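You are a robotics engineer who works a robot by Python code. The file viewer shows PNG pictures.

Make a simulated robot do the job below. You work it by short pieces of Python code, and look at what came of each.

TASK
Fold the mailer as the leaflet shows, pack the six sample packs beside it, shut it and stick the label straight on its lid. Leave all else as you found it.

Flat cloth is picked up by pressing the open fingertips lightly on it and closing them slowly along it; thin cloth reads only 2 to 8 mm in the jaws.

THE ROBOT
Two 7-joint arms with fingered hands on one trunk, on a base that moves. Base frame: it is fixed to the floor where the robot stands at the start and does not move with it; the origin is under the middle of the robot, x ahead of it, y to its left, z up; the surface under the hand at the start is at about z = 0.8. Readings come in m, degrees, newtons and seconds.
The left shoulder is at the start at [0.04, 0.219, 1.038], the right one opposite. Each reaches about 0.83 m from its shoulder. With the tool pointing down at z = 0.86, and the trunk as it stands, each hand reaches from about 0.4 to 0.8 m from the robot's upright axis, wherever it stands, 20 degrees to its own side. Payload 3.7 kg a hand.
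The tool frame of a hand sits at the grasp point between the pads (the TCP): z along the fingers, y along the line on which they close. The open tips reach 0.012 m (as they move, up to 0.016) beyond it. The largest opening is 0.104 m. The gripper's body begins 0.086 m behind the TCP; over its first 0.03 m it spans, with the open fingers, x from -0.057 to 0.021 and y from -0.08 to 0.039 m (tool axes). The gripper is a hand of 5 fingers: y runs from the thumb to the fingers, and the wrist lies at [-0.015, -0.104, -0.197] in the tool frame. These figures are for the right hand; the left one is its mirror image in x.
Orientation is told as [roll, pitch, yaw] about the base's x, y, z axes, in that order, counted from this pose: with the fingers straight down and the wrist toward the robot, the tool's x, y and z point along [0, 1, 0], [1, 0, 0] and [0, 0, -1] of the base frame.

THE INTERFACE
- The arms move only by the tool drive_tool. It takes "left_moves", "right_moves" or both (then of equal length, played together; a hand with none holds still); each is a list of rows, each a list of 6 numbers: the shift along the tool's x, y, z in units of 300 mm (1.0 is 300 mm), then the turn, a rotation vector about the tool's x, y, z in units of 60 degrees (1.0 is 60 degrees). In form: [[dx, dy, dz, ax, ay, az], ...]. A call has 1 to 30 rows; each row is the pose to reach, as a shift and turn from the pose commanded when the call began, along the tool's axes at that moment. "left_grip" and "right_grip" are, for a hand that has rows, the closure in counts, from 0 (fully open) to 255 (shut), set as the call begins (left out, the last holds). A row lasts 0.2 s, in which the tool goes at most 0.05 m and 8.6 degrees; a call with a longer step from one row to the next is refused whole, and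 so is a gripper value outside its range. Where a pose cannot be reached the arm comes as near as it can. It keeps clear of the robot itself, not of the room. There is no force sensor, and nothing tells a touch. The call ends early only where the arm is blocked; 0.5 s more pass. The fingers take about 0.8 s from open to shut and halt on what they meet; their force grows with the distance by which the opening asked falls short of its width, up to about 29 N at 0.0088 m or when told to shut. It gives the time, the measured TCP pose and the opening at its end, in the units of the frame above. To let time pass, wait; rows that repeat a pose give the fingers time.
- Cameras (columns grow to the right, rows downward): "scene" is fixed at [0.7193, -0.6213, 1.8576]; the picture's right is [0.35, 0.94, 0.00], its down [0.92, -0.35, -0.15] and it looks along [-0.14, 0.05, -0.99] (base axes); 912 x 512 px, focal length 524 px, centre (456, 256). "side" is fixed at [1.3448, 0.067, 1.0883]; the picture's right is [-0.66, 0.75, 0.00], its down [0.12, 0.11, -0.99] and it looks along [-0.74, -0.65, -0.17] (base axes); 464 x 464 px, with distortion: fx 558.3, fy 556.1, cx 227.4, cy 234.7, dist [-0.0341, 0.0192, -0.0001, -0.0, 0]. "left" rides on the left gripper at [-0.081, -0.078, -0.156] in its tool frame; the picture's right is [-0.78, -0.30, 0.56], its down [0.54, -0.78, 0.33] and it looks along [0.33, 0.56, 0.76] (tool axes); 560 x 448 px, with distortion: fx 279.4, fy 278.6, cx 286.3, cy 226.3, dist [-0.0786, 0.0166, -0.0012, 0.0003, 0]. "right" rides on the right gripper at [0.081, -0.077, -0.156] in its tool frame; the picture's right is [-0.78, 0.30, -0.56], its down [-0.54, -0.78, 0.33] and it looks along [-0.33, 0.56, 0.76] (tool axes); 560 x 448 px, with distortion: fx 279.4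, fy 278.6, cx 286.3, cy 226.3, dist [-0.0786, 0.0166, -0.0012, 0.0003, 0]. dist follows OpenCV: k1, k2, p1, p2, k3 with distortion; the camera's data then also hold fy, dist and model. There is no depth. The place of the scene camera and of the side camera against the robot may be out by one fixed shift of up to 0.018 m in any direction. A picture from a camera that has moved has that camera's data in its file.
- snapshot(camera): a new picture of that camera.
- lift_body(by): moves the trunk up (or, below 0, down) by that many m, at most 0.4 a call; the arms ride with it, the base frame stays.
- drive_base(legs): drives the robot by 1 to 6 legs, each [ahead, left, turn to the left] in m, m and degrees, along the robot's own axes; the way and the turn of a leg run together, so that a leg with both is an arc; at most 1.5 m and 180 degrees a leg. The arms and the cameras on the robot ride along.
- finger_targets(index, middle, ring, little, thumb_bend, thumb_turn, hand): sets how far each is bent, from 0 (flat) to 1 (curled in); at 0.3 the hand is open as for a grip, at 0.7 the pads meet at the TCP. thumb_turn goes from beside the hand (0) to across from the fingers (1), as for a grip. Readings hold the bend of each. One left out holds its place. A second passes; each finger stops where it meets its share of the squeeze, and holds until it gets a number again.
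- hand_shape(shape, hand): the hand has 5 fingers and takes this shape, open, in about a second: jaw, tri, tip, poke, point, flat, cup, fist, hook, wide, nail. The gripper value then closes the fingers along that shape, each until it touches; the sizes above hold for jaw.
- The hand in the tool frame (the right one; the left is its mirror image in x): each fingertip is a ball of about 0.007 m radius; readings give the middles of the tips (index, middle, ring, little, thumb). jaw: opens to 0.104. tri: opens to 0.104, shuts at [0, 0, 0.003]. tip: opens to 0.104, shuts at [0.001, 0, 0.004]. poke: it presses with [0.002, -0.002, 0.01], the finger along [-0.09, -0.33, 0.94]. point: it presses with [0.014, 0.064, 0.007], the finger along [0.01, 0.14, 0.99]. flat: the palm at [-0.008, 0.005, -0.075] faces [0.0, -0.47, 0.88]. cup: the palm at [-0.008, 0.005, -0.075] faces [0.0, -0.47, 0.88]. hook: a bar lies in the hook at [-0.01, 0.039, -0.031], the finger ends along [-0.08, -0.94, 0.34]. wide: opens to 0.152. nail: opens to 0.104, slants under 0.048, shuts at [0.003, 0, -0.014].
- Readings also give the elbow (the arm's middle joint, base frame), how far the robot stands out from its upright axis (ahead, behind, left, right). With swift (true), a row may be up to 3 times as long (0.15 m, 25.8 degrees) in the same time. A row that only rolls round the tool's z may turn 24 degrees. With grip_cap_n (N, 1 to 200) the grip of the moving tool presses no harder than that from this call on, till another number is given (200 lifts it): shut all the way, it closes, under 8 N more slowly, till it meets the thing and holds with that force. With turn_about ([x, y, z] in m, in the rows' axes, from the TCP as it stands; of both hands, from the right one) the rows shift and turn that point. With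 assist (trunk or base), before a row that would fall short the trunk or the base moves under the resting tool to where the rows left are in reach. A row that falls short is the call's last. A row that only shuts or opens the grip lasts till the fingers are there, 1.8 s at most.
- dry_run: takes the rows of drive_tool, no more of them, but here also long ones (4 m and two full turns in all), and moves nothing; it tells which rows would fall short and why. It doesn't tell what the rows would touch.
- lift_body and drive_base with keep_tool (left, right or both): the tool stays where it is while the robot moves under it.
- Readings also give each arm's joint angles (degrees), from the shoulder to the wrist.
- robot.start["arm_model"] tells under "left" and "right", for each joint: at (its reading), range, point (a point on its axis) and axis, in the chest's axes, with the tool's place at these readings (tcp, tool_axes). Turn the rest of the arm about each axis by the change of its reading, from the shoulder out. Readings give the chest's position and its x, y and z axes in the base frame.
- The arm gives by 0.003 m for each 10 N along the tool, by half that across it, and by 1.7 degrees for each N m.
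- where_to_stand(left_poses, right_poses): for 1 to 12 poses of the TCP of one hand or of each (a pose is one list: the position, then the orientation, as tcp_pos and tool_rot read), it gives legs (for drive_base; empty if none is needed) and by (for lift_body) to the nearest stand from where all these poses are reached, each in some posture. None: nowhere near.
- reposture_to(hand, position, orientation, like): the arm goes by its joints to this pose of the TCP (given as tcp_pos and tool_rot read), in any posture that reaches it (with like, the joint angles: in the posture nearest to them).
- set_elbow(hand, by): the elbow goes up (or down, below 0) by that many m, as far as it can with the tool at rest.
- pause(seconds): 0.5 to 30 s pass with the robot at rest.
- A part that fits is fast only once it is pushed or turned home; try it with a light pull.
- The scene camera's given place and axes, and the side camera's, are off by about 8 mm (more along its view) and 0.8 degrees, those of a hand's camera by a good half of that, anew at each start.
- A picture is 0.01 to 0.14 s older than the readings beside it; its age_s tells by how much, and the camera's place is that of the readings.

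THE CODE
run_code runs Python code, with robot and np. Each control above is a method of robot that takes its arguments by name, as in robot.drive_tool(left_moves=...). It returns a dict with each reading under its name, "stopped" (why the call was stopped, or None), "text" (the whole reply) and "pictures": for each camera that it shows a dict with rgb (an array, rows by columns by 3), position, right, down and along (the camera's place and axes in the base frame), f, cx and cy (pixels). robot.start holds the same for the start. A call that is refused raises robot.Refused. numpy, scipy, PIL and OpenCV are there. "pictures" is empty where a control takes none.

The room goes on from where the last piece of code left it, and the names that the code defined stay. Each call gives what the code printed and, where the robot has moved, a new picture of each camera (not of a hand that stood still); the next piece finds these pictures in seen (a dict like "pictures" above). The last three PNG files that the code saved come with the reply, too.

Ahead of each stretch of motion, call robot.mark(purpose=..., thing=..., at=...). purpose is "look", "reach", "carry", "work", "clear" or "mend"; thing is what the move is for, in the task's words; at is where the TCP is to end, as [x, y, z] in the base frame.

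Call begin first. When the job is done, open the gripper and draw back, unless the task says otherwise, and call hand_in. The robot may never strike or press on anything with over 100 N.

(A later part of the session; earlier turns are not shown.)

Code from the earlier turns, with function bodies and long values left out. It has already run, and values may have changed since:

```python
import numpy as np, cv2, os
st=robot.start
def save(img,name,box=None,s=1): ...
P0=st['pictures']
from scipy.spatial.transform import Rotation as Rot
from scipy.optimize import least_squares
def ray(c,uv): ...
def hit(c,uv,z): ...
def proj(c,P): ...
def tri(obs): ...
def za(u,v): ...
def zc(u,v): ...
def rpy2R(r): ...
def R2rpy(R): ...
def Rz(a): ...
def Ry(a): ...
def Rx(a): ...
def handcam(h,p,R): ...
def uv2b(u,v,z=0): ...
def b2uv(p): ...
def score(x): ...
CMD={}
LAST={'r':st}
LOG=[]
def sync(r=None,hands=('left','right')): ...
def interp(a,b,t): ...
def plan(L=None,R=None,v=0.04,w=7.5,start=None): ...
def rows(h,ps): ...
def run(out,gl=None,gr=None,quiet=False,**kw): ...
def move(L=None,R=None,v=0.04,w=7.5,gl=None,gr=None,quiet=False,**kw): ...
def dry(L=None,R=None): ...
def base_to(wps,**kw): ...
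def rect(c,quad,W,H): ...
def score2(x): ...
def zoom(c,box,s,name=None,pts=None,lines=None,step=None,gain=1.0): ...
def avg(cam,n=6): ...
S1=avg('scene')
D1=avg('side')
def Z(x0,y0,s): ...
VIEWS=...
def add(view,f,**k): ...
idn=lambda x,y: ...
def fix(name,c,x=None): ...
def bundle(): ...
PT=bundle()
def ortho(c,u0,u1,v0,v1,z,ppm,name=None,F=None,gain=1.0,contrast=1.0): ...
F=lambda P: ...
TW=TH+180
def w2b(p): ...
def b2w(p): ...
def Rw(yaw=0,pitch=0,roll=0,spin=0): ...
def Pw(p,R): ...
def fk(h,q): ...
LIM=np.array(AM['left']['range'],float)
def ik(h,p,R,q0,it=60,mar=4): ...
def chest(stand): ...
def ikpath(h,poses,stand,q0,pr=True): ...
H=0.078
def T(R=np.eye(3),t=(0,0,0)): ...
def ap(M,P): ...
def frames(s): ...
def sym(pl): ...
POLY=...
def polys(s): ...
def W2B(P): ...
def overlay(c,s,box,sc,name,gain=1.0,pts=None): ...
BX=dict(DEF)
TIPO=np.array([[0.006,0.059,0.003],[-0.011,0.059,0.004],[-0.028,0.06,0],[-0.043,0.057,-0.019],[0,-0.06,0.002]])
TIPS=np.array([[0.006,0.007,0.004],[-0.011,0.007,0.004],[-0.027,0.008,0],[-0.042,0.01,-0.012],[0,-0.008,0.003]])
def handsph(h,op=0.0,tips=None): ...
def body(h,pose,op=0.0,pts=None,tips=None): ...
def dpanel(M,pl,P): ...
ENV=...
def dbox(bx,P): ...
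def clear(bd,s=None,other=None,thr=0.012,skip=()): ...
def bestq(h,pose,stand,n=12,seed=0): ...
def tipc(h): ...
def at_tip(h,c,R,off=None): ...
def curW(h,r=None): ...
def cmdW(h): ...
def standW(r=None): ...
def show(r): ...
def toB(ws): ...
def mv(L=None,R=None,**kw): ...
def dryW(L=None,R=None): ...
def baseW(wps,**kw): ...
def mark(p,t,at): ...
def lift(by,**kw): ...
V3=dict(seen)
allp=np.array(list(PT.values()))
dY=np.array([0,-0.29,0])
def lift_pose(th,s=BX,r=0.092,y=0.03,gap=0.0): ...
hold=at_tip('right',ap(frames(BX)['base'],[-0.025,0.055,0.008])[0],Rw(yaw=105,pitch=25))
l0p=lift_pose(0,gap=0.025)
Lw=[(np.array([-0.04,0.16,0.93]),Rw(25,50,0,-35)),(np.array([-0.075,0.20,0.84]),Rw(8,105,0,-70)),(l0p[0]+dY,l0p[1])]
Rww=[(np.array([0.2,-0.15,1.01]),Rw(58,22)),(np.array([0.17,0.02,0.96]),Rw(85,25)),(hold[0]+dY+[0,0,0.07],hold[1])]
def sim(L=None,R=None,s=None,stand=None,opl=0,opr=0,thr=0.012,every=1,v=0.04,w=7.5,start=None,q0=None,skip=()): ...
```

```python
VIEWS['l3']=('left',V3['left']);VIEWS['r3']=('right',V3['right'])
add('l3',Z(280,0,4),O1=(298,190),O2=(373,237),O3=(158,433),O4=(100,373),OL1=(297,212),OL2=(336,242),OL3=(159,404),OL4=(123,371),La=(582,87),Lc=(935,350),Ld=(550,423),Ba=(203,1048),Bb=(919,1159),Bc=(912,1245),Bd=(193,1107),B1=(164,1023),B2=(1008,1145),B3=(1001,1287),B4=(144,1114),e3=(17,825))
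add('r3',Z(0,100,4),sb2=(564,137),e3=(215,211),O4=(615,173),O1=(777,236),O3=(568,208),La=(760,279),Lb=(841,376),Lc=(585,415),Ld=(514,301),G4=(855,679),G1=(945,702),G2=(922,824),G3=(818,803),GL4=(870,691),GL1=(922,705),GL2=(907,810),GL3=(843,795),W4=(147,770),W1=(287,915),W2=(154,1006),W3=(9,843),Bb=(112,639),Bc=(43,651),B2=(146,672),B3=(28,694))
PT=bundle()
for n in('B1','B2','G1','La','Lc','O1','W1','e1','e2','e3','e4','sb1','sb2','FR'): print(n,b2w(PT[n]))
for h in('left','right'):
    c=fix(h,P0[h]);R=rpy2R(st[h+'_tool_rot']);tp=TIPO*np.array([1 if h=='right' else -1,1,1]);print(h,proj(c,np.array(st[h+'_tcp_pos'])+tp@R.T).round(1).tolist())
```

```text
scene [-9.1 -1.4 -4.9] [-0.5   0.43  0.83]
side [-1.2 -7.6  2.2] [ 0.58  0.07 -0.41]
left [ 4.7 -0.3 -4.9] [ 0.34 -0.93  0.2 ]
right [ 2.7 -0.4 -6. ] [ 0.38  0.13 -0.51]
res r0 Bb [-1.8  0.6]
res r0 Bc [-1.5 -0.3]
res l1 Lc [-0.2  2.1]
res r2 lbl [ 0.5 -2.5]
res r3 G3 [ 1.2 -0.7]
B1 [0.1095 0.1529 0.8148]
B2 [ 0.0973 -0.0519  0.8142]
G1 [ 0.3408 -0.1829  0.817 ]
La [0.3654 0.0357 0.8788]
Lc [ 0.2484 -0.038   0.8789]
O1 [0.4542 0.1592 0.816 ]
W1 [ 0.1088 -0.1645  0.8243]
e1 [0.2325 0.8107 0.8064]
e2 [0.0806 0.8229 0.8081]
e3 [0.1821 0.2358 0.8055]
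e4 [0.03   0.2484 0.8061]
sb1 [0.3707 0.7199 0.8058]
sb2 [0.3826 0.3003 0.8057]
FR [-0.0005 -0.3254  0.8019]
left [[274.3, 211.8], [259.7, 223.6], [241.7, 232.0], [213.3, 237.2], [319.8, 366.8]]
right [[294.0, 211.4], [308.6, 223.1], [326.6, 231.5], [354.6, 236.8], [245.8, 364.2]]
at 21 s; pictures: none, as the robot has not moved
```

```python
SC=fix('scene',S1);DC=fix('side',D1)
def fit(s,free,obs,pr=True,prior=None):
    def mk(x): 
        t=dict(s);t.update({k:(v/1000 if k in'XYz' else v) for k,v in zip(free,x)});return t
    x0=np.array([s[k]*(1000 if k in'XYz' else 1) for k in free],float)
    def res(x):
        M=frames(mk(x));o=[]
        for c,k,xy,px in obs:
            if np.ndim(xy)==2:
                q=proj(c,W2B(ap(M[k],np.c_[np.linspace(xy[0],xy[1],12),np.zeros(12)])));e=np.diff(q,axis=0);w=np.array(px)-q[:-1]
                t=np.clip((w*e).sum(1)/(e*e).sum(1),0,1);i=np.argmin(np.linalg.norm(w-t[:,None]*e,axis=1));o.append([(e[i,0]*w[i,1]-e[i,1]*w[i,0])/np.linalg.norm(e[i]),0])
            else: o.append(proj(c,W2B(ap(M[k],[*xy,0])))[0]-np.array(px))
        return np.r_[np.ravel(o),(x-x0)*0.02]
    r=least_squares(res,x0,loss='soft_l1');t=mk(r.x)
    if pr: print({k:round(float(t[k]),4 if k in'XYz' else 1) for k in free},'res',np.linalg.norm(res(r.x)[:2*len(obs)].reshape(-1,2),axis=1).round(1))
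    return t
BX['z']=0.8045
ob=[(SC,'F',(H,-.125),za(902,170)),(SC,'F',(H,.125),za(428,137)),(SC,'iL',(.076,.076),za(1203,345)),(SC,'iL',(.076,-.076),za(1186,632)),(SC,'iR',(.076,-.076),za(96,267)),(SC,'iR',(.076,.076),za(57,551)),(SC,'lid',(.16,.117),za(808,1093)),(SC,'lid',(.16,-.117),za(336,1058))]
BX=fit(BX,['X','Y','yaw'],ob)
ENV['table']=([0,-0.328,0.768],[0.594,0.799,0.8035])
hold=at_tip('right',ap(frames(BX)['base'],[-0.025,0.055,0.008])[0],Rw(yaw=105,pitch=25))
l0p=lift_pose(0,BX,gap=0.025);tgt=(l0p[0]+dY,l0p[1]);stand=standW()
def fkW(h,q,stand):
    c,Rc=chest(stand);t,R,pts,_=fk(h,q);return (c+Rc@t,Rc@R)
qa=np.array(LAST['r']['left_joint angles']);(qb,e,_),=ikpath('left',[tgt],stand,[6,-5,-11,53,16,68,94])
qm=np.array([12,8,-22,118,20,-35,72])
Lw=[fkW('left',(1-t)**2*qa+2*t*(1-t)*(2*qm-(qa+qb)/2)+t*t*qb,stand) for t in np.linspace(0,1,26)[1:-1]]+[tgt]
o=plan(R=[(np.array([0.2,-0.15,1.01]),Rw(58,22)),(np.array([0.17,0.02,0.96]),Rw(85,25)),(hold[0]+dY+[0,0,0.07],hold[1])],start={h:cmdW(h) for h in CMD},v=0.06,w=4.5)['right']
Rww=[o[int(round(i))] for i in np.linspace(0,len(o)-1,25)]
sim(Lw,Rww,BX,every=2,v=0.049,w=8.5,opl=1)
r=dryW(Lw,Rww)
```

```text
{'X': 0.1317, 'Y': 0.5296, 'yaw': 175.0} res [0.2 0.2 0.3 0.3 0.5 0.3 0.1 0.3]
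[-0.042  0.221  0.763] err 0.000 [ 11  -3 -10  46  18  71  95] elb [-0.39  0.02  0.79] wr [-0.17  0.12  0.61]
0 l [0.061 0.081 0.937] [  60    7  -48  101   27 -105   57]  | r [ 0.21  -0.285  1.036] [ 48 111 -44 118 112 -29   8] 
2 l [0.059 0.053 0.923] [ 52  12 -46 110  28 -92  63]  | r [ 0.208 -0.258  1.031] [ 42 108 -37 119 104 -29  14] 
4 l [0.056 0.037 0.924] [ 42  14 -42 116  25 -81  68]  | r [ 0.204 -0.204  1.02 ] [ 32  93 -21 121  85 -40  22] 
6 l [0.054 0.034 0.933] [ 33  15 -38 120  22 -69  71]  | r [ 0.202 -0.177  1.015] [ 34  80 -17 120  76 -53  20] 
8 l [0.053 0.043 0.944] [ 25  15 -33 121  20 -57  75]  | r [ 0.196 -0.126  1.003] [ 43  66 -23 118  71 -60  14] 
10 l [0.053 0.063 0.953] [ 18  14 -29 120  17 -44  78]  | r [ 0.191 -0.101  0.996] [ 45  61 -26 116  71 -60  11] 
12 l [0.052 0.093 0.955] [ 12  11 -24 117  16 -30  80]  | r [ 0.187 -0.077  0.989] [ 47  57 -28 113  71 -59   7] 
14 l [0.049 0.128 0.947] [  8   8 -20 111  15 -16  82]  | r [ 0.179 -0.029  0.974] [ 50  49 -32 107  73 -58  -2] 
16 l [0.042 0.165 0.928] [  6   6 -16 103  16   0  83]  | r [ 0.174 -0.004  0.967] [ 52  45 -34 103  75 -58  -7] 
18 l [0.029 0.199 0.897] [  5   4 -14  92  18  17  85]  | r [0.166 0.051 0.945] [ 55  36 -38  92  78 -57 -19] 
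20 l [0.011 0.224 0.856] [  6   3 -14  79  21  34  86] table/tip:-2 table/fing:-8 iL/tip:6 | r [0.162 0.083 0.93 ] [ 56  30 -40  85  81 -57 -26] 
22 l [-0.013  0.233  0.809] [  8   1 -14  63  23  53  89] table/tip:-7 table/fing:5 | r [0.155 0.145 0.9  ] [ 60  18 -42  66  86 -58 -43] 
24 l [-0.042  0.221  0.763] [ 11  -1 -16  46  25  72  93]  | r [0.151 0.177 0.884] [ 63  11 -42  52  90 -60 -54] 
every row is in reach
left fingertips at the last pose, as now bent (base frame): [[0.67, -0.548, 0.776], [0.657, -0.546, 0.764], [0.649, -0.546, 0.749], [0.653, -0.546, 0.725], [0.701, -0.436, 0.763]]
right fingertips at the last pose, as now bent (base frame): [[0.52, -0.438, 0.908], [0.503, -0.438, 0.908], [0.486, -0.435, 0.911], [0.473, -0.424, 0.928], [0.525, -0.332, 0.859]]
at 21 s; pictures: scene, side
```

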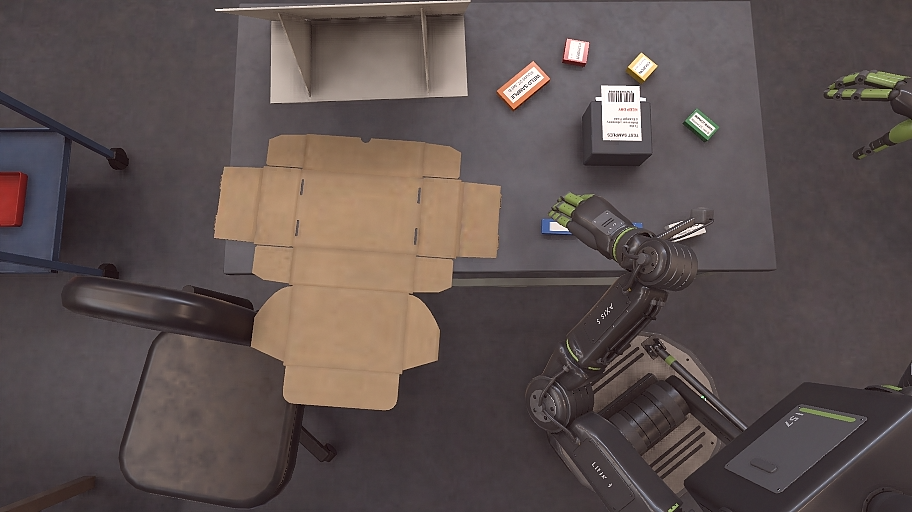

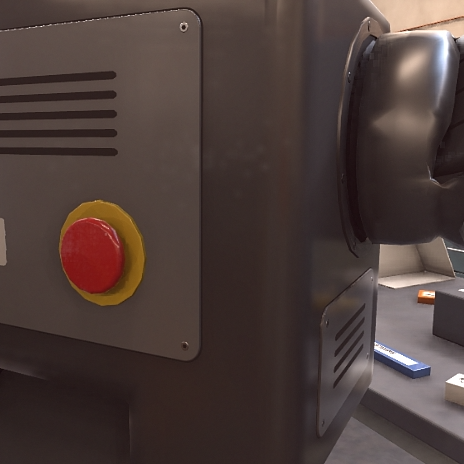

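```python
tgt=(l0p[0]+dY+[-0.03,0,0],l0p[1])
(qb,e,_),=ikpath('left',[tgt],stand,qb)
qm=np.array([-4,10,-22,116,18,-25,72])
Lw=[fkW('left',(1-t)**2*qa+2*t*(1-t)*(2*qm-(qa+qb)/2)+t*t*qb,stand) for t in np.linspace(0,1,26)[1:-1]]+[tgt]
sim(Lw,Rww,BX,every=2,v=0.049,w=8.5,opl=0,thr=0.025)
r=dryW(Lw,Rww)
ok=all(clear(body('left',p,0),BX,None,0.018)=='' for p in Lw) and 'every row' in r['text']
print(ok)
if ok:
    mark('reach','mailer',tgt[0])
    r=mv(Lw,Rww,v=0.049,w=8.5,gl=250,gr=250)
```

```text
[-0.072  0.221  0.763] err 0.000 [  5  -1 -11  53  19  70  95] elb [-0.42  0.02  0.78] wr [-0.2   0.12  0.61]
0 l [0.061 0.08  0.919] [  57    7  -47  101   25 -103   56]  | r [ 0.21  -0.285  1.036] [ 48 111 -44 118 112 -29   8] 
2 l [0.055 0.049 0.875] [ 44  11 -44 108  25 -89  61]  | r [ 0.208 -0.258  1.031] [ 42 108 -37 119 104 -29  14] 
4 l [0.045 0.03  0.853] [ 31  13 -40 114  22 -75  66]  | r [ 0.204 -0.204  1.02 ] [ 32  93 -21 121  85 -40  22] 
6 l [0.035 0.026 0.845] [ 20  15 -36 117  19 -62  70] table/tip:10 table/fing:21 | r [ 0.202 -0.177  1.015] [ 34  80 -17 120  76 -53  20] 
8 l [0.025 0.034 0.844] [ 10  15 -32 119  17 -48  74] table/tip:2 table/fing:9 | r [ 0.196 -0.126  1.003] [ 43  66 -23 118  71 -60  14] 
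10 l [0.015 0.053 0.843] [  2  14 -27 118  15 -35  77] table/tip:-3 table/fing:3 | r [ 0.191 -0.101  0.996] [ 45  61 -26 116  71 -60  11] 
12 l [0.005 0.078 0.841] [ -4  12 -23 115  14 -21  79] table/tip:-3 table/fing:8 | r [ 0.187 -0.077  0.989] [ 47  57 -28 113  71 -59   7] 
14 l [-0.007  0.108  0.835] [ -8  10 -19 110  14  -7  80] table/tip:-2 table/fing:10 | r [ 0.179 -0.029  0.974] [ 50  49 -32 107  73 -58  -2] 
16 l [-0.021  0.139  0.824] [-10   8 -16 103  16   8  82] table/tip:7 table/fing:22 | r [ 0.174 -0.004  0.967] [ 52  45 -34 103  75 -58  -7] 
18 l [-0.036  0.17   0.81 ] [ -9   7 -15  94  18  23  84] table/tip:19 | r [0.166 0.051 0.945] [ 55  36 -38  92  78 -57 -19] 
20 l [-0.052  0.195  0.793] [ -6   6 -14  82  21  39  86]  | r [0.162 0.083 0.93 ] [ 56  30 -40  85  81 -57 -26] 
22 l [-0.064  0.214  0.776] [ -1   4 -14  69  23  55  89]  | r [0.155 0.145 0.9  ] [ 60  18 -42  66  86 -58 -43] 
24 l [-0.072  0.221  0.763] [  6   1 -15  53  25  70  93]  | r [0.151 0.177 0.884] [ 63  11 -42  52  90 -60 -54] 
every row is in reach
left fingertips at the last pose, as now bent (base frame): [[0.698, -0.559, 0.776], [0.685, -0.557, 0.764], [0.677, -0.556, 0.749], [0.681, -0.556, 0.725], [0.729, -0.447, 0.763]]
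right fingertips at the last pose, as now bent (base frame): [[0.52, -0.438, 0.908], [0.503, -0.438, 0.908], [0.486, -0.435, 0.911], [0.473, -0.424, 0.928], [0.525, -0.332, 0.859]]
False
at 21 s; pictures: scene, side
```

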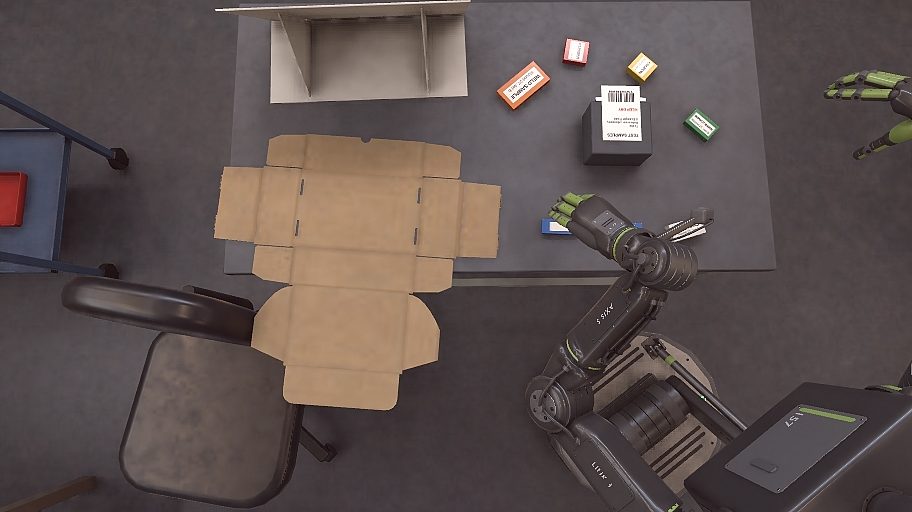

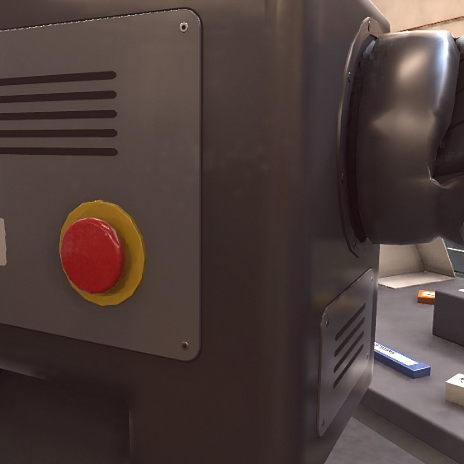

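```python
def bez(P,t):
    P=[np.array(p,float) for p in P]
    while len(P)>1: P=[a_*(1-t)+b_*t for a_,b_ in zip(P[:-1],P[1:])]
    return P[0]
ts=np.linspace(0,1,26)[1:]
Lw=[(bez([cmdW('left')[0],[0.02,0.03,0.94],[-0.08,0.13,0.93],tgt[0]],t),w[1]) for t,w in zip(ts,Lw)]
sim(Lw,Rww,BX,every=3,v=0.049,w=8.5,opl=0,thr=0.025)
r=dryW(Lw,Rww)
ok=all(clear(body('left',p,0),BX,None,0.02)=='' for p in Lw) and 'every row' in r['text']
print(ok)
if ok:
    mark('reach','mailer',tgt[0])
    r=mv(Lw,Rww,v=0.049,w=8.5,gl=250,gr=250)
```

```text
0 l [0.056 0.089 0.948] [  63   10  -48  101   32 -105   58]  | r [ 0.21  -0.285  1.036] [ 48 111 -44 118 112 -29   8] 
3 l [0.038 0.076 0.944] [ 51  20 -41 114  38 -88  68]  | r [ 0.206 -0.231  1.026] [ 36 102 -29 120  94 -32  19] 
6 l [0.017 0.076 0.938] [ 33  24 -32 124  35 -72  75]  | r [ 0.202 -0.177  1.015] [ 34  80 -17 120  76 -53  20] 
9 l [-0.006  0.085  0.928] [ 14  23 -24 129  26 -55  81]  | r [ 0.196 -0.126  1.003] [ 43  66 -23 118  71 -60  14] 
12 l [-0.027  0.103  0.912] [ -3  18 -18 129  18 -34  83]  | r [ 0.187 -0.077  0.989] [ 47  57 -28 113  71 -59   7] 
15 l [-0.046  0.127  0.89 ] [-13  11 -14 122  14 -10  84]  | r [ 0.174 -0.004  0.967] [ 52  45 -34 103  75 -58  -7] 
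18 l [-0.061  0.156  0.858] [-15   5 -12 108  15  14  84]  | r [0.166 0.051 0.945] [ 55  36 -38  92  78 -57 -19] 
21 l [-0.071  0.188  0.817] [ -9   3 -12  87  19  40  87]  | r [0.158 0.114 0.915] [ 58  25 -41  76  83 -57 -34] 
24 l [-0.072  0.221  0.763] [  6   1 -14  53  23  70  94]  | r [0.151 0.177 0.884] [ 63  11 -42  52  90 -60 -54] 
every row is in reach
left fingertips at the last pose, as now bent (base frame): [[0.698, -0.559, 0.776], [0.685, -0.557, 0.764], [0.677, -0.556, 0.749], [0.681, -0.556, 0.725], [0.729, -0.447, 0.763]]
right fingertips at the last pose, as now bent (base frame): [[0.52, -0.438, 0.908], [0.503, -0.438, 0.908], [0.486, -0.435, 0.911], [0.473, -0.424, 0.928], [0.525, -0.332, 0.859]]
True
t 26.6 stopped None stand [-0.368 -0.208 35.6    1.097]
  l [-0.0741  0.2195  0.7657] err mm [-2.1 -1.8  2.6] deg 0.3 w 0.0025 q [  6   4 -19  54  29  71  91] elb [-0.43  0.03  0.79] bend [0.69, 0.69, 0.69, 0.69, 0.69, 1.0]
  r [0.1496 0.1786 0.8865] err mm [-1.1  1.7  2.1] deg 0.1 w 0.0036 q [ 64  11 -43  53  90 -59 -53] elb [ 0.05 -0.23  0.97] bend [0.69, 0.69, 0.69, 0.69, 0.68, 1.0]
at 27 s; pictures: scene, right, left, side
```

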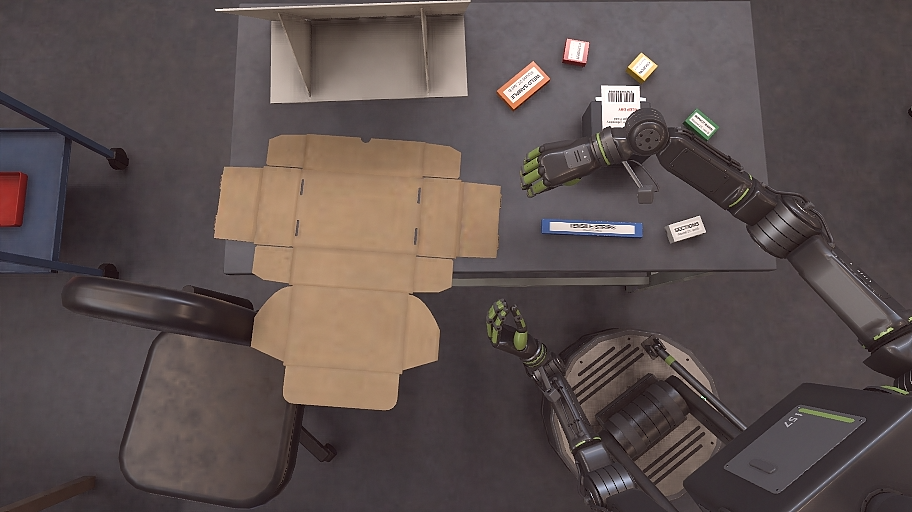

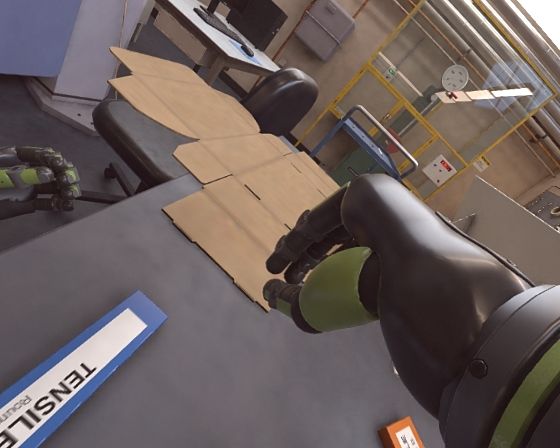

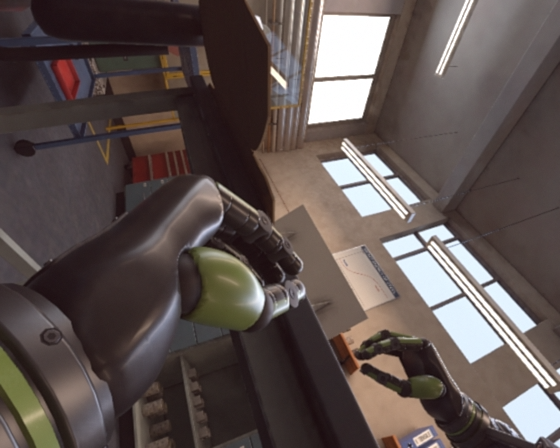

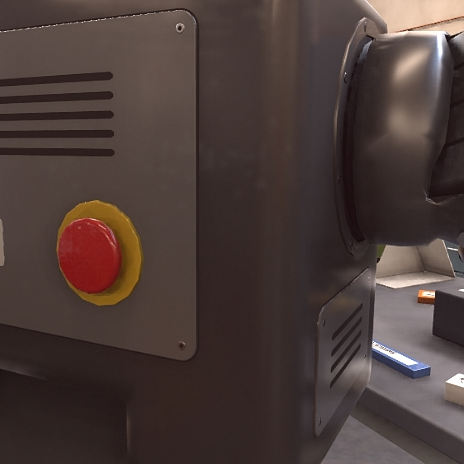

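```python
V4=dict(seen)
mark('reach','mailer',hold[0]+[0,0,0.07])
r=baseW([(-0.352,0.08,35.6)])
```

```text
legs [[0.185, 0.225, 0.0]]
t 29.2 stopped None stand [-0.348  0.084 35.1    1.097]
  l [-0.0511  0.5107  0.7644] err mm [0. 0. 0.] deg 0.0 w 0.0025 q [  6   4 -19  54  29  71  91] elb [-0.41  0.32  0.78] bend [0.69, 0.69, 0.69, 0.69, 0.69, 1.0]
  r [0.1706 0.467  0.8863] err mm [0. 0. 0.] deg 0.0 w 0.0036 q [ 64  12 -43  53  90 -59 -53] elb [0.07 0.05 0.98] bend [0.69, 0.69, 0.69, 0.69, 0.68, 1.0]
base uv [ 1.1216 -0.083   0.    ] -144.9
at 29 s; pictures: scene, right, left, side
```

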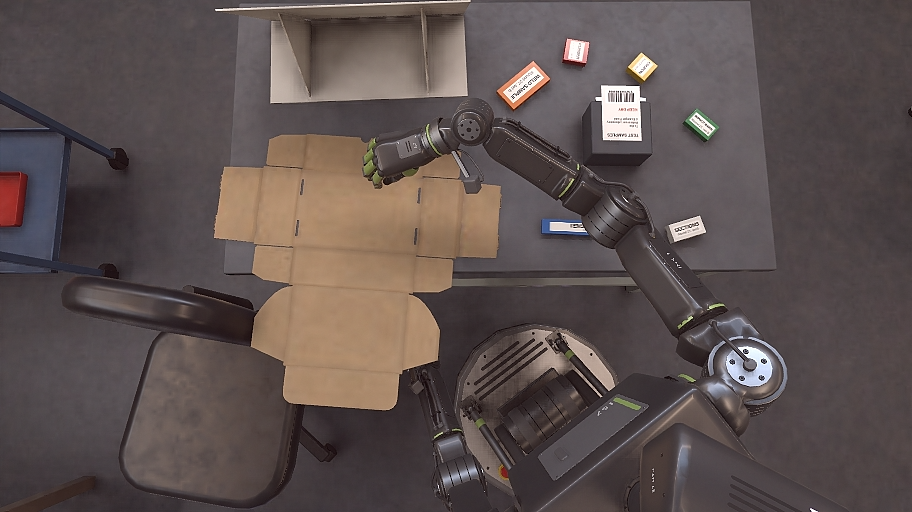

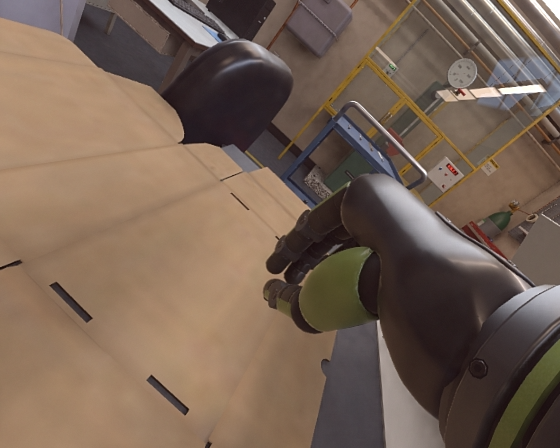

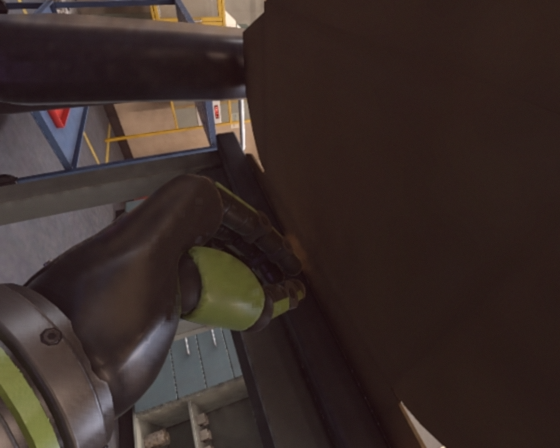

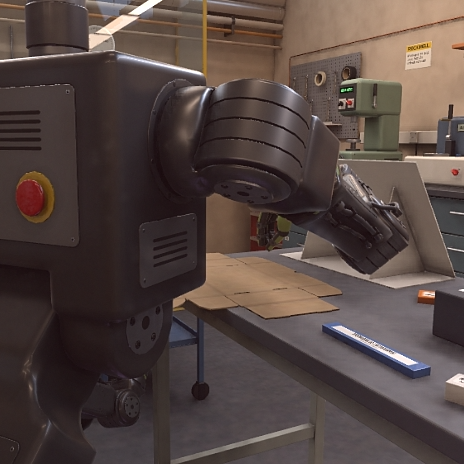

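```python
V5=dict(seen)
def tipsW(h,r=None):
    r=r or LAST['r'];p,R=curW(h,r);return p+np.array(r[h+'_fingertips'])@R.T
print(np.array(LAST['r']['right_fingertips']),np.array(LAST['r']['left_fingertips']))
overlay(fix('right',V5['right']),BX,(0,0,400,448),2.5,'a.png')
tp=np.array(LAST['r']['right_fingertips'])@hold[1].T;low=tp[:,2].min();print(tp[:,2])
hz=0.8052+0.007-low
holdp=lambda dz:(np.r_[hold[0][:2],hz+dz],hold[1])
mark('work','mailer',holdp(-0.003)[0])
r=mv(L=[lift_pose(0,BX,gap=0.012),lift_pose(0,BX,gap=0.006)],R=[holdp(0.008),holdp(-0.003)],v=[0.03,0.006])
print(tipsW('right'));print(tipsW('left'));print(np.array(r['right_fingertips']))
```

```text
[[ 0.0057  0.0079  0.0042]
 [-0.0111  0.0086  0.0033]
 [-0.0274  0.0094  0.0001]
 [-0.0418  0.0112 -0.0114]
 [ 0.     -0.0095  0.0034]] [[-0.0058  0.0083  0.0038]
 [ 0.0108  0.0081  0.004 ]
 [ 0.0267  0.0095  0.    ]
 [ 0.0426  0.0107 -0.0126]
 [ 0.0004 -0.0092  0.0027]]
[-0.0005  0.0006  0.0039  0.0151 -0.0071]
t 31.3 stopped None stand [-0.348  0.083 35.1    1.097]
  l [-0.043   0.5099  0.7844] err mm [-1.  -1.4  2.3] deg 0.4 w 0.0025 q [  5   3 -19  59  30  67  89] elb [-0.41  0.32  0.78] bend [0.69, 0.69, 0.69, 0.69, 0.69, 1.0]
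  r [0.1519 0.4686 0.8187] err mm [1.1 1.8 2.4] deg 0.2 w 0.0007 q [ 57  10 -43  53  89 -54 -58] elb [0.06 0.05 0.94] bend [0.69, 0.69, 0.69, 0.69, 0.7, 1.0]
[[0.1441 0.4758 0.8182]
 [0.1603 0.4804 0.8193]
 [0.1762 0.4839 0.8225]
 [0.191  0.4845 0.8337]
 [0.1531 0.4628 0.8132]]
[[-0.0445  0.5176  0.7918]
 [-0.0333  0.5189  0.7796]
 [-0.0258  0.5217  0.7653]
 [-0.0246  0.5244  0.7452]
 [-0.0403  0.5007  0.7853]]
[[ 0.0057  0.0079  0.0042]
 [-0.0111  0.0086  0.0033]
 [-0.0274  0.0094  0.0001]
 [-0.0418  0.0112 -0.0114]
 [ 0.0003 -0.0077  0.0025]]
at 31 s; pictures: scene, right, left, side, a.png
```

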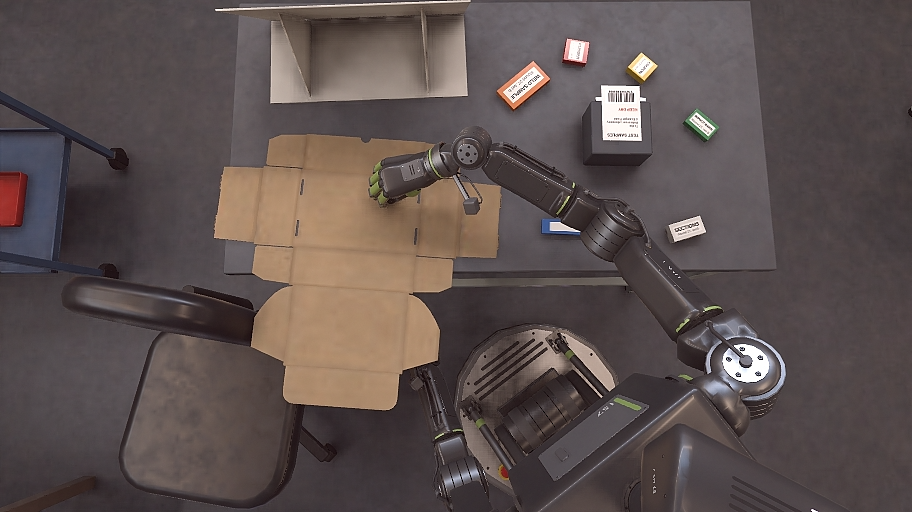

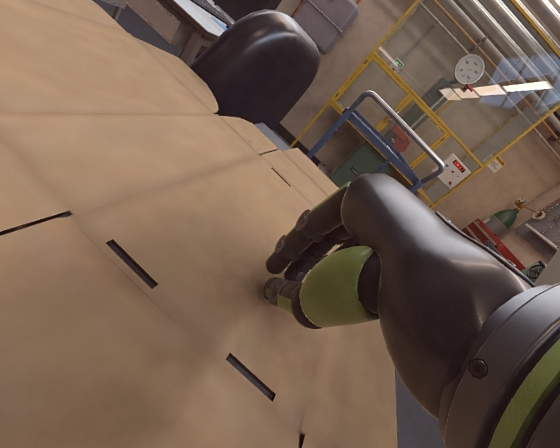

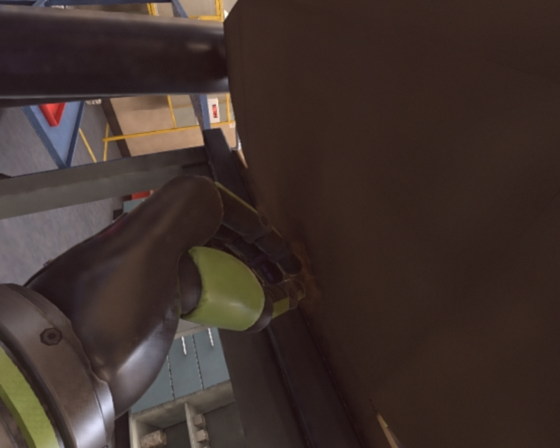

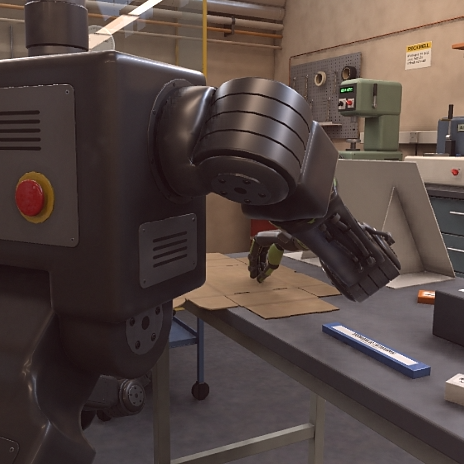

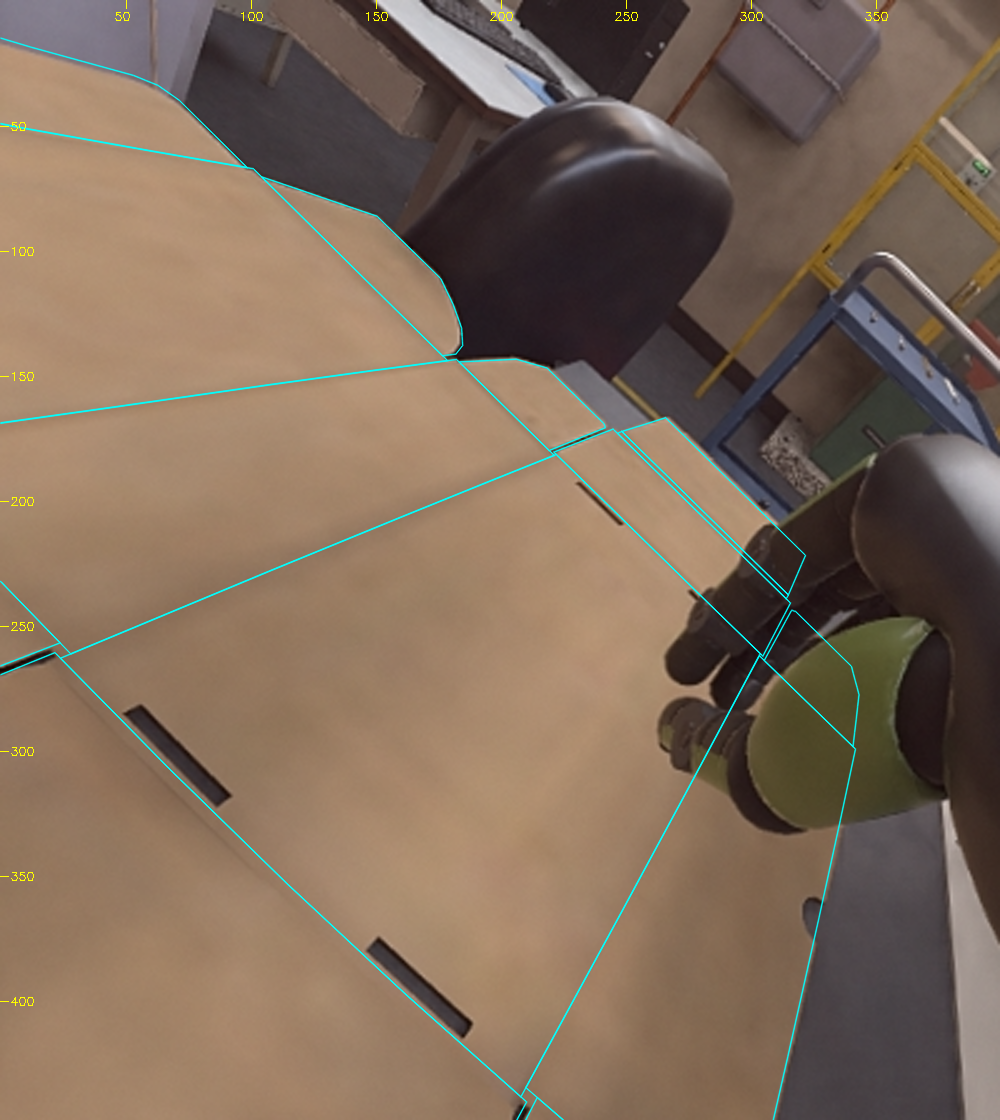

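```python
BX['z']=0.805
mark('work','mailer back wall',lift_pose(60,BX)[0])
r=mv(L=[lift_pose(0,BX,gap=0.004)]+[lift_pose(t,BX,gap=0.002) for t in range(6,61,9)],R=[holdp(-0.0065)],v=0.016)
print(tipsW('right')[[0,1,4]]);print(tipsW('left')[[0,1,4]])
def ov(s,cams=('scene',),r=None,gain=1.0):
    P=(r or LAST['r'])['pictures']
    for k,n in zip(cams,'abc'):
        c=fix(k,P[k] if k in P else robot.snapshot(camera=k)['pictures'][k])
        if k=='scene': overlay(c,s,(200,90,560,400),3.5,n+'.png',gain)
        elif k=='side': overlay(c,s,(100,120,400,340),4,n+'.png',gain)
        else: overlay(c,s,(0,0,560,448),2.2,n+'.png',gain)
ov(dict(BX,K=60),('scene','right'))
```

```text
t 33.4 stopped None stand [-0.349  0.082 35.1    1.097]
  l [-0.0118  0.5084  0.874 ] err mm [-2.7  0.3  2. ] deg 0.3 w 0.0032 q [ -7  -5  -4 104  33   9  55] elb [-0.44  0.25  0.78] bend [0.7, 0.69, 0.69, 0.69, 0.69, 1.0]
  r [0.149  0.4683 0.8208] err mm [-1.8  1.4  8. ] deg 0.5 w 0.0037 q [ 57  10 -43  53  89 -54 -58] elb [0.06 0.05 0.94] bend [0.69, 0.69, 0.69, 0.69, 0.68, 1.0]
[[0.1412 0.4755 0.8204]
 [0.1573 0.48   0.8215]
 [0.1509 0.4629 0.8164]]
[[-0.0098  0.5162  0.8812]
 [-0.0054  0.5174  0.8653]
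 [-0.0089  0.4993  0.8736]]
at 33 s; pictures: scene, right, left, side, a.png, b.png
```

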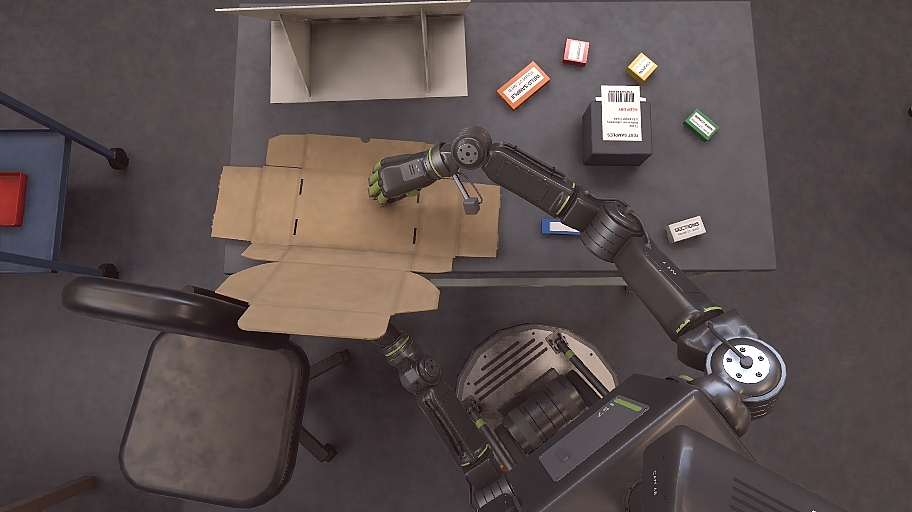

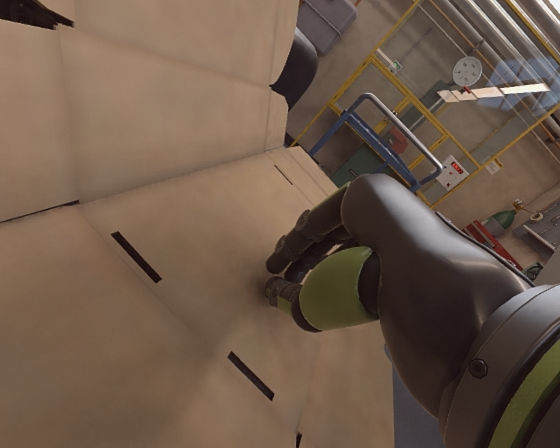

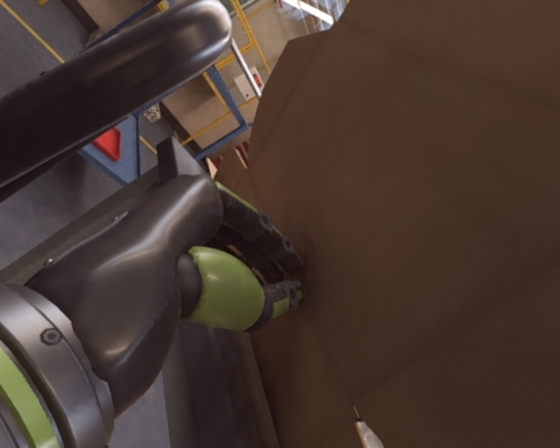

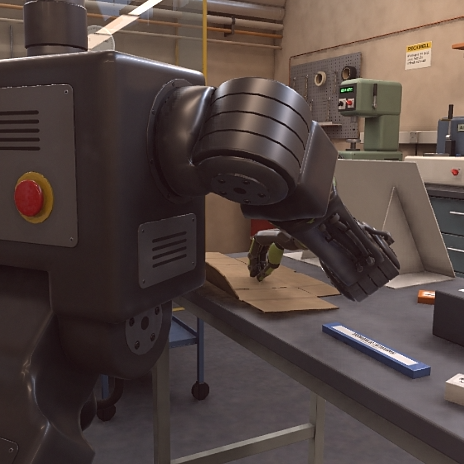

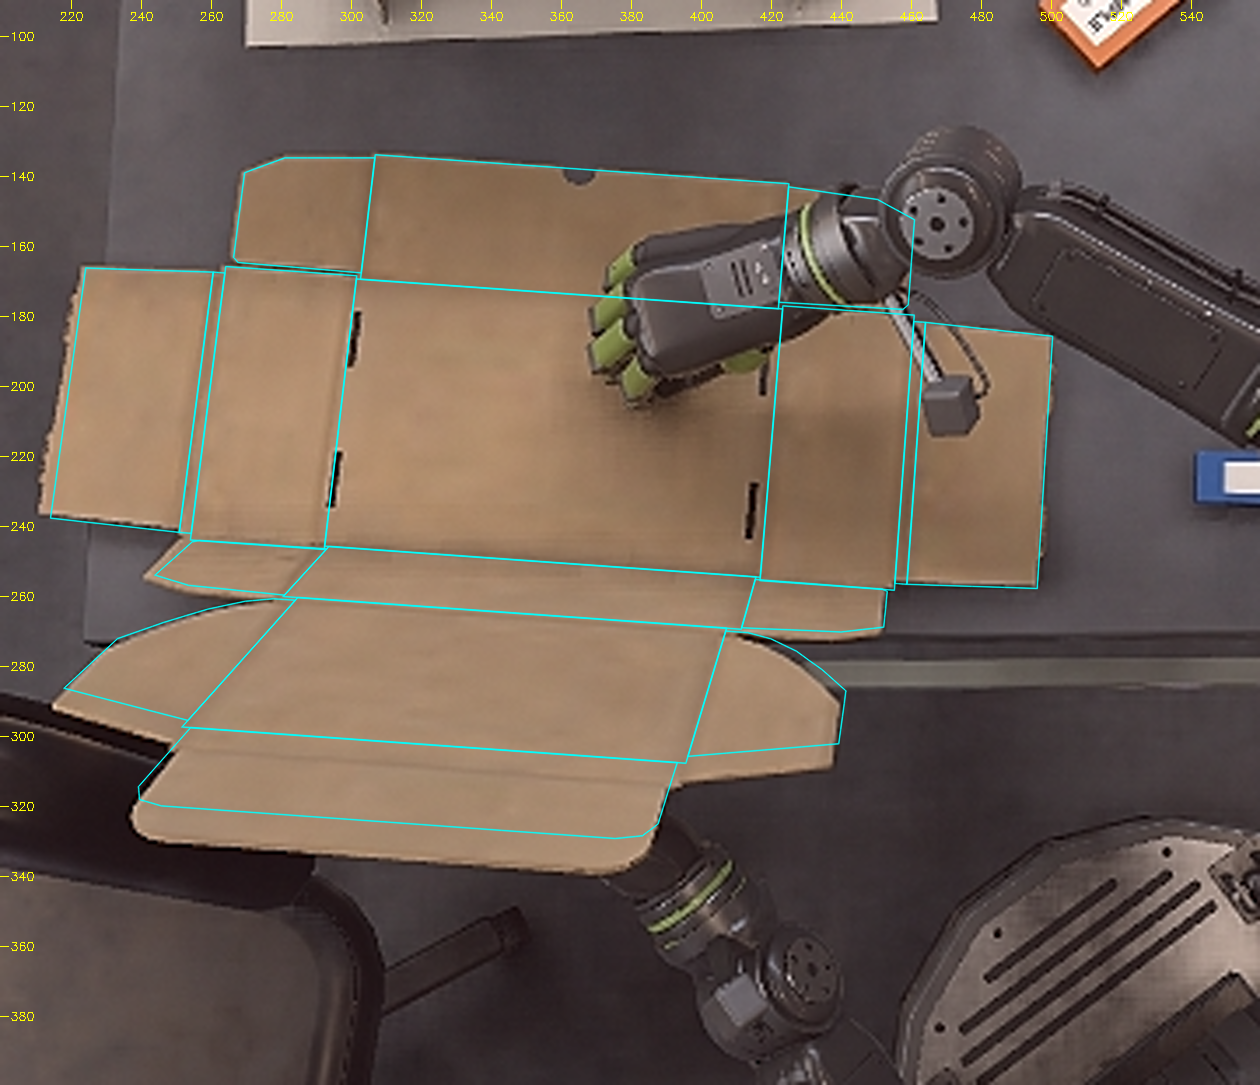

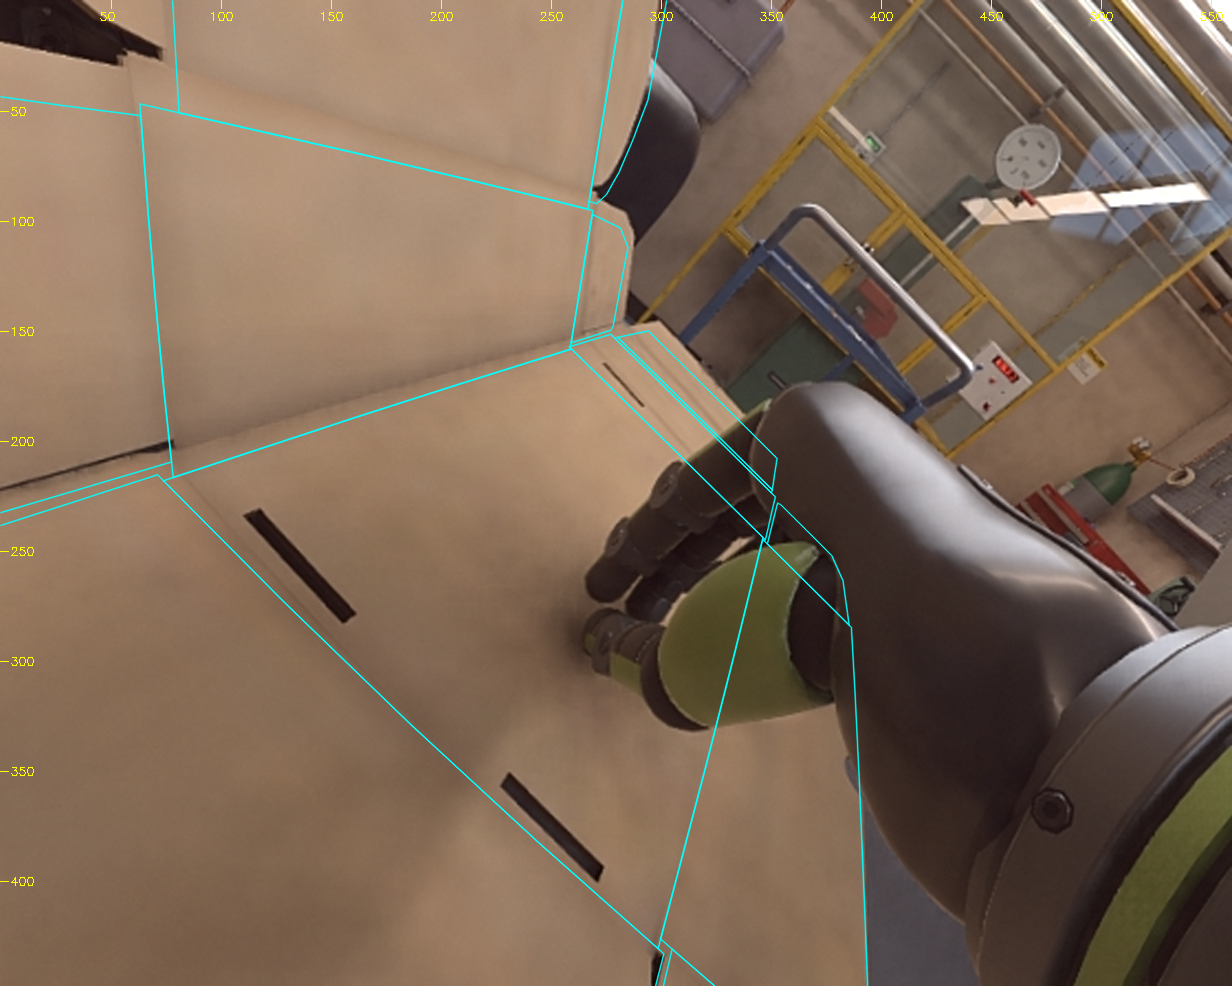

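```python
mark('work','mailer back wall',lift_pose(105,BX)[0])
r=mv(L=[lift_pose(t,BX,gap=0.0) for t in (69,78,87,96,105)],R=[holdp(-0.008)],v=0.016)
print(tipsW('right')[[0,1,4]]);print(tipsW('left')[[0,1,4]])
ov(dict(BX,K=103),('scene','right'))
```

```text
t 36.1 stopped None stand [-0.349  0.084 35.1    1.097]
  l [0.0574 0.502  0.892 ] err mm [-1.5  0.1  1.7] deg 0.2 w 0.0038 q [ 13  17 -32 110 137  44 -39] elb [-0.42  0.4   0.8 ] bend [0.69, 0.69, 0.69, 0.69, 0.69, 1.0]
  r [0.1502 0.47   0.8197] err mm [-0.6  3.2  8.4] deg 0.5 w 0.0035 q [ 57  10 -42  52  89 -54 -59] elb [0.06 0.05 0.94] bend [0.69, 0.69, 0.69, 0.69, 0.69, 1.0]
[[0.1424 0.4772 0.8193]
 [0.1586 0.4818 0.8204]
 [0.1523 0.4632 0.8124]]
[[0.0615 0.5103 0.8979]
 [0.0605 0.511  0.8816]
 [0.0612 0.4933 0.8923]]
at 36 s; pictures: scene, left, side, a.png, b.png
```

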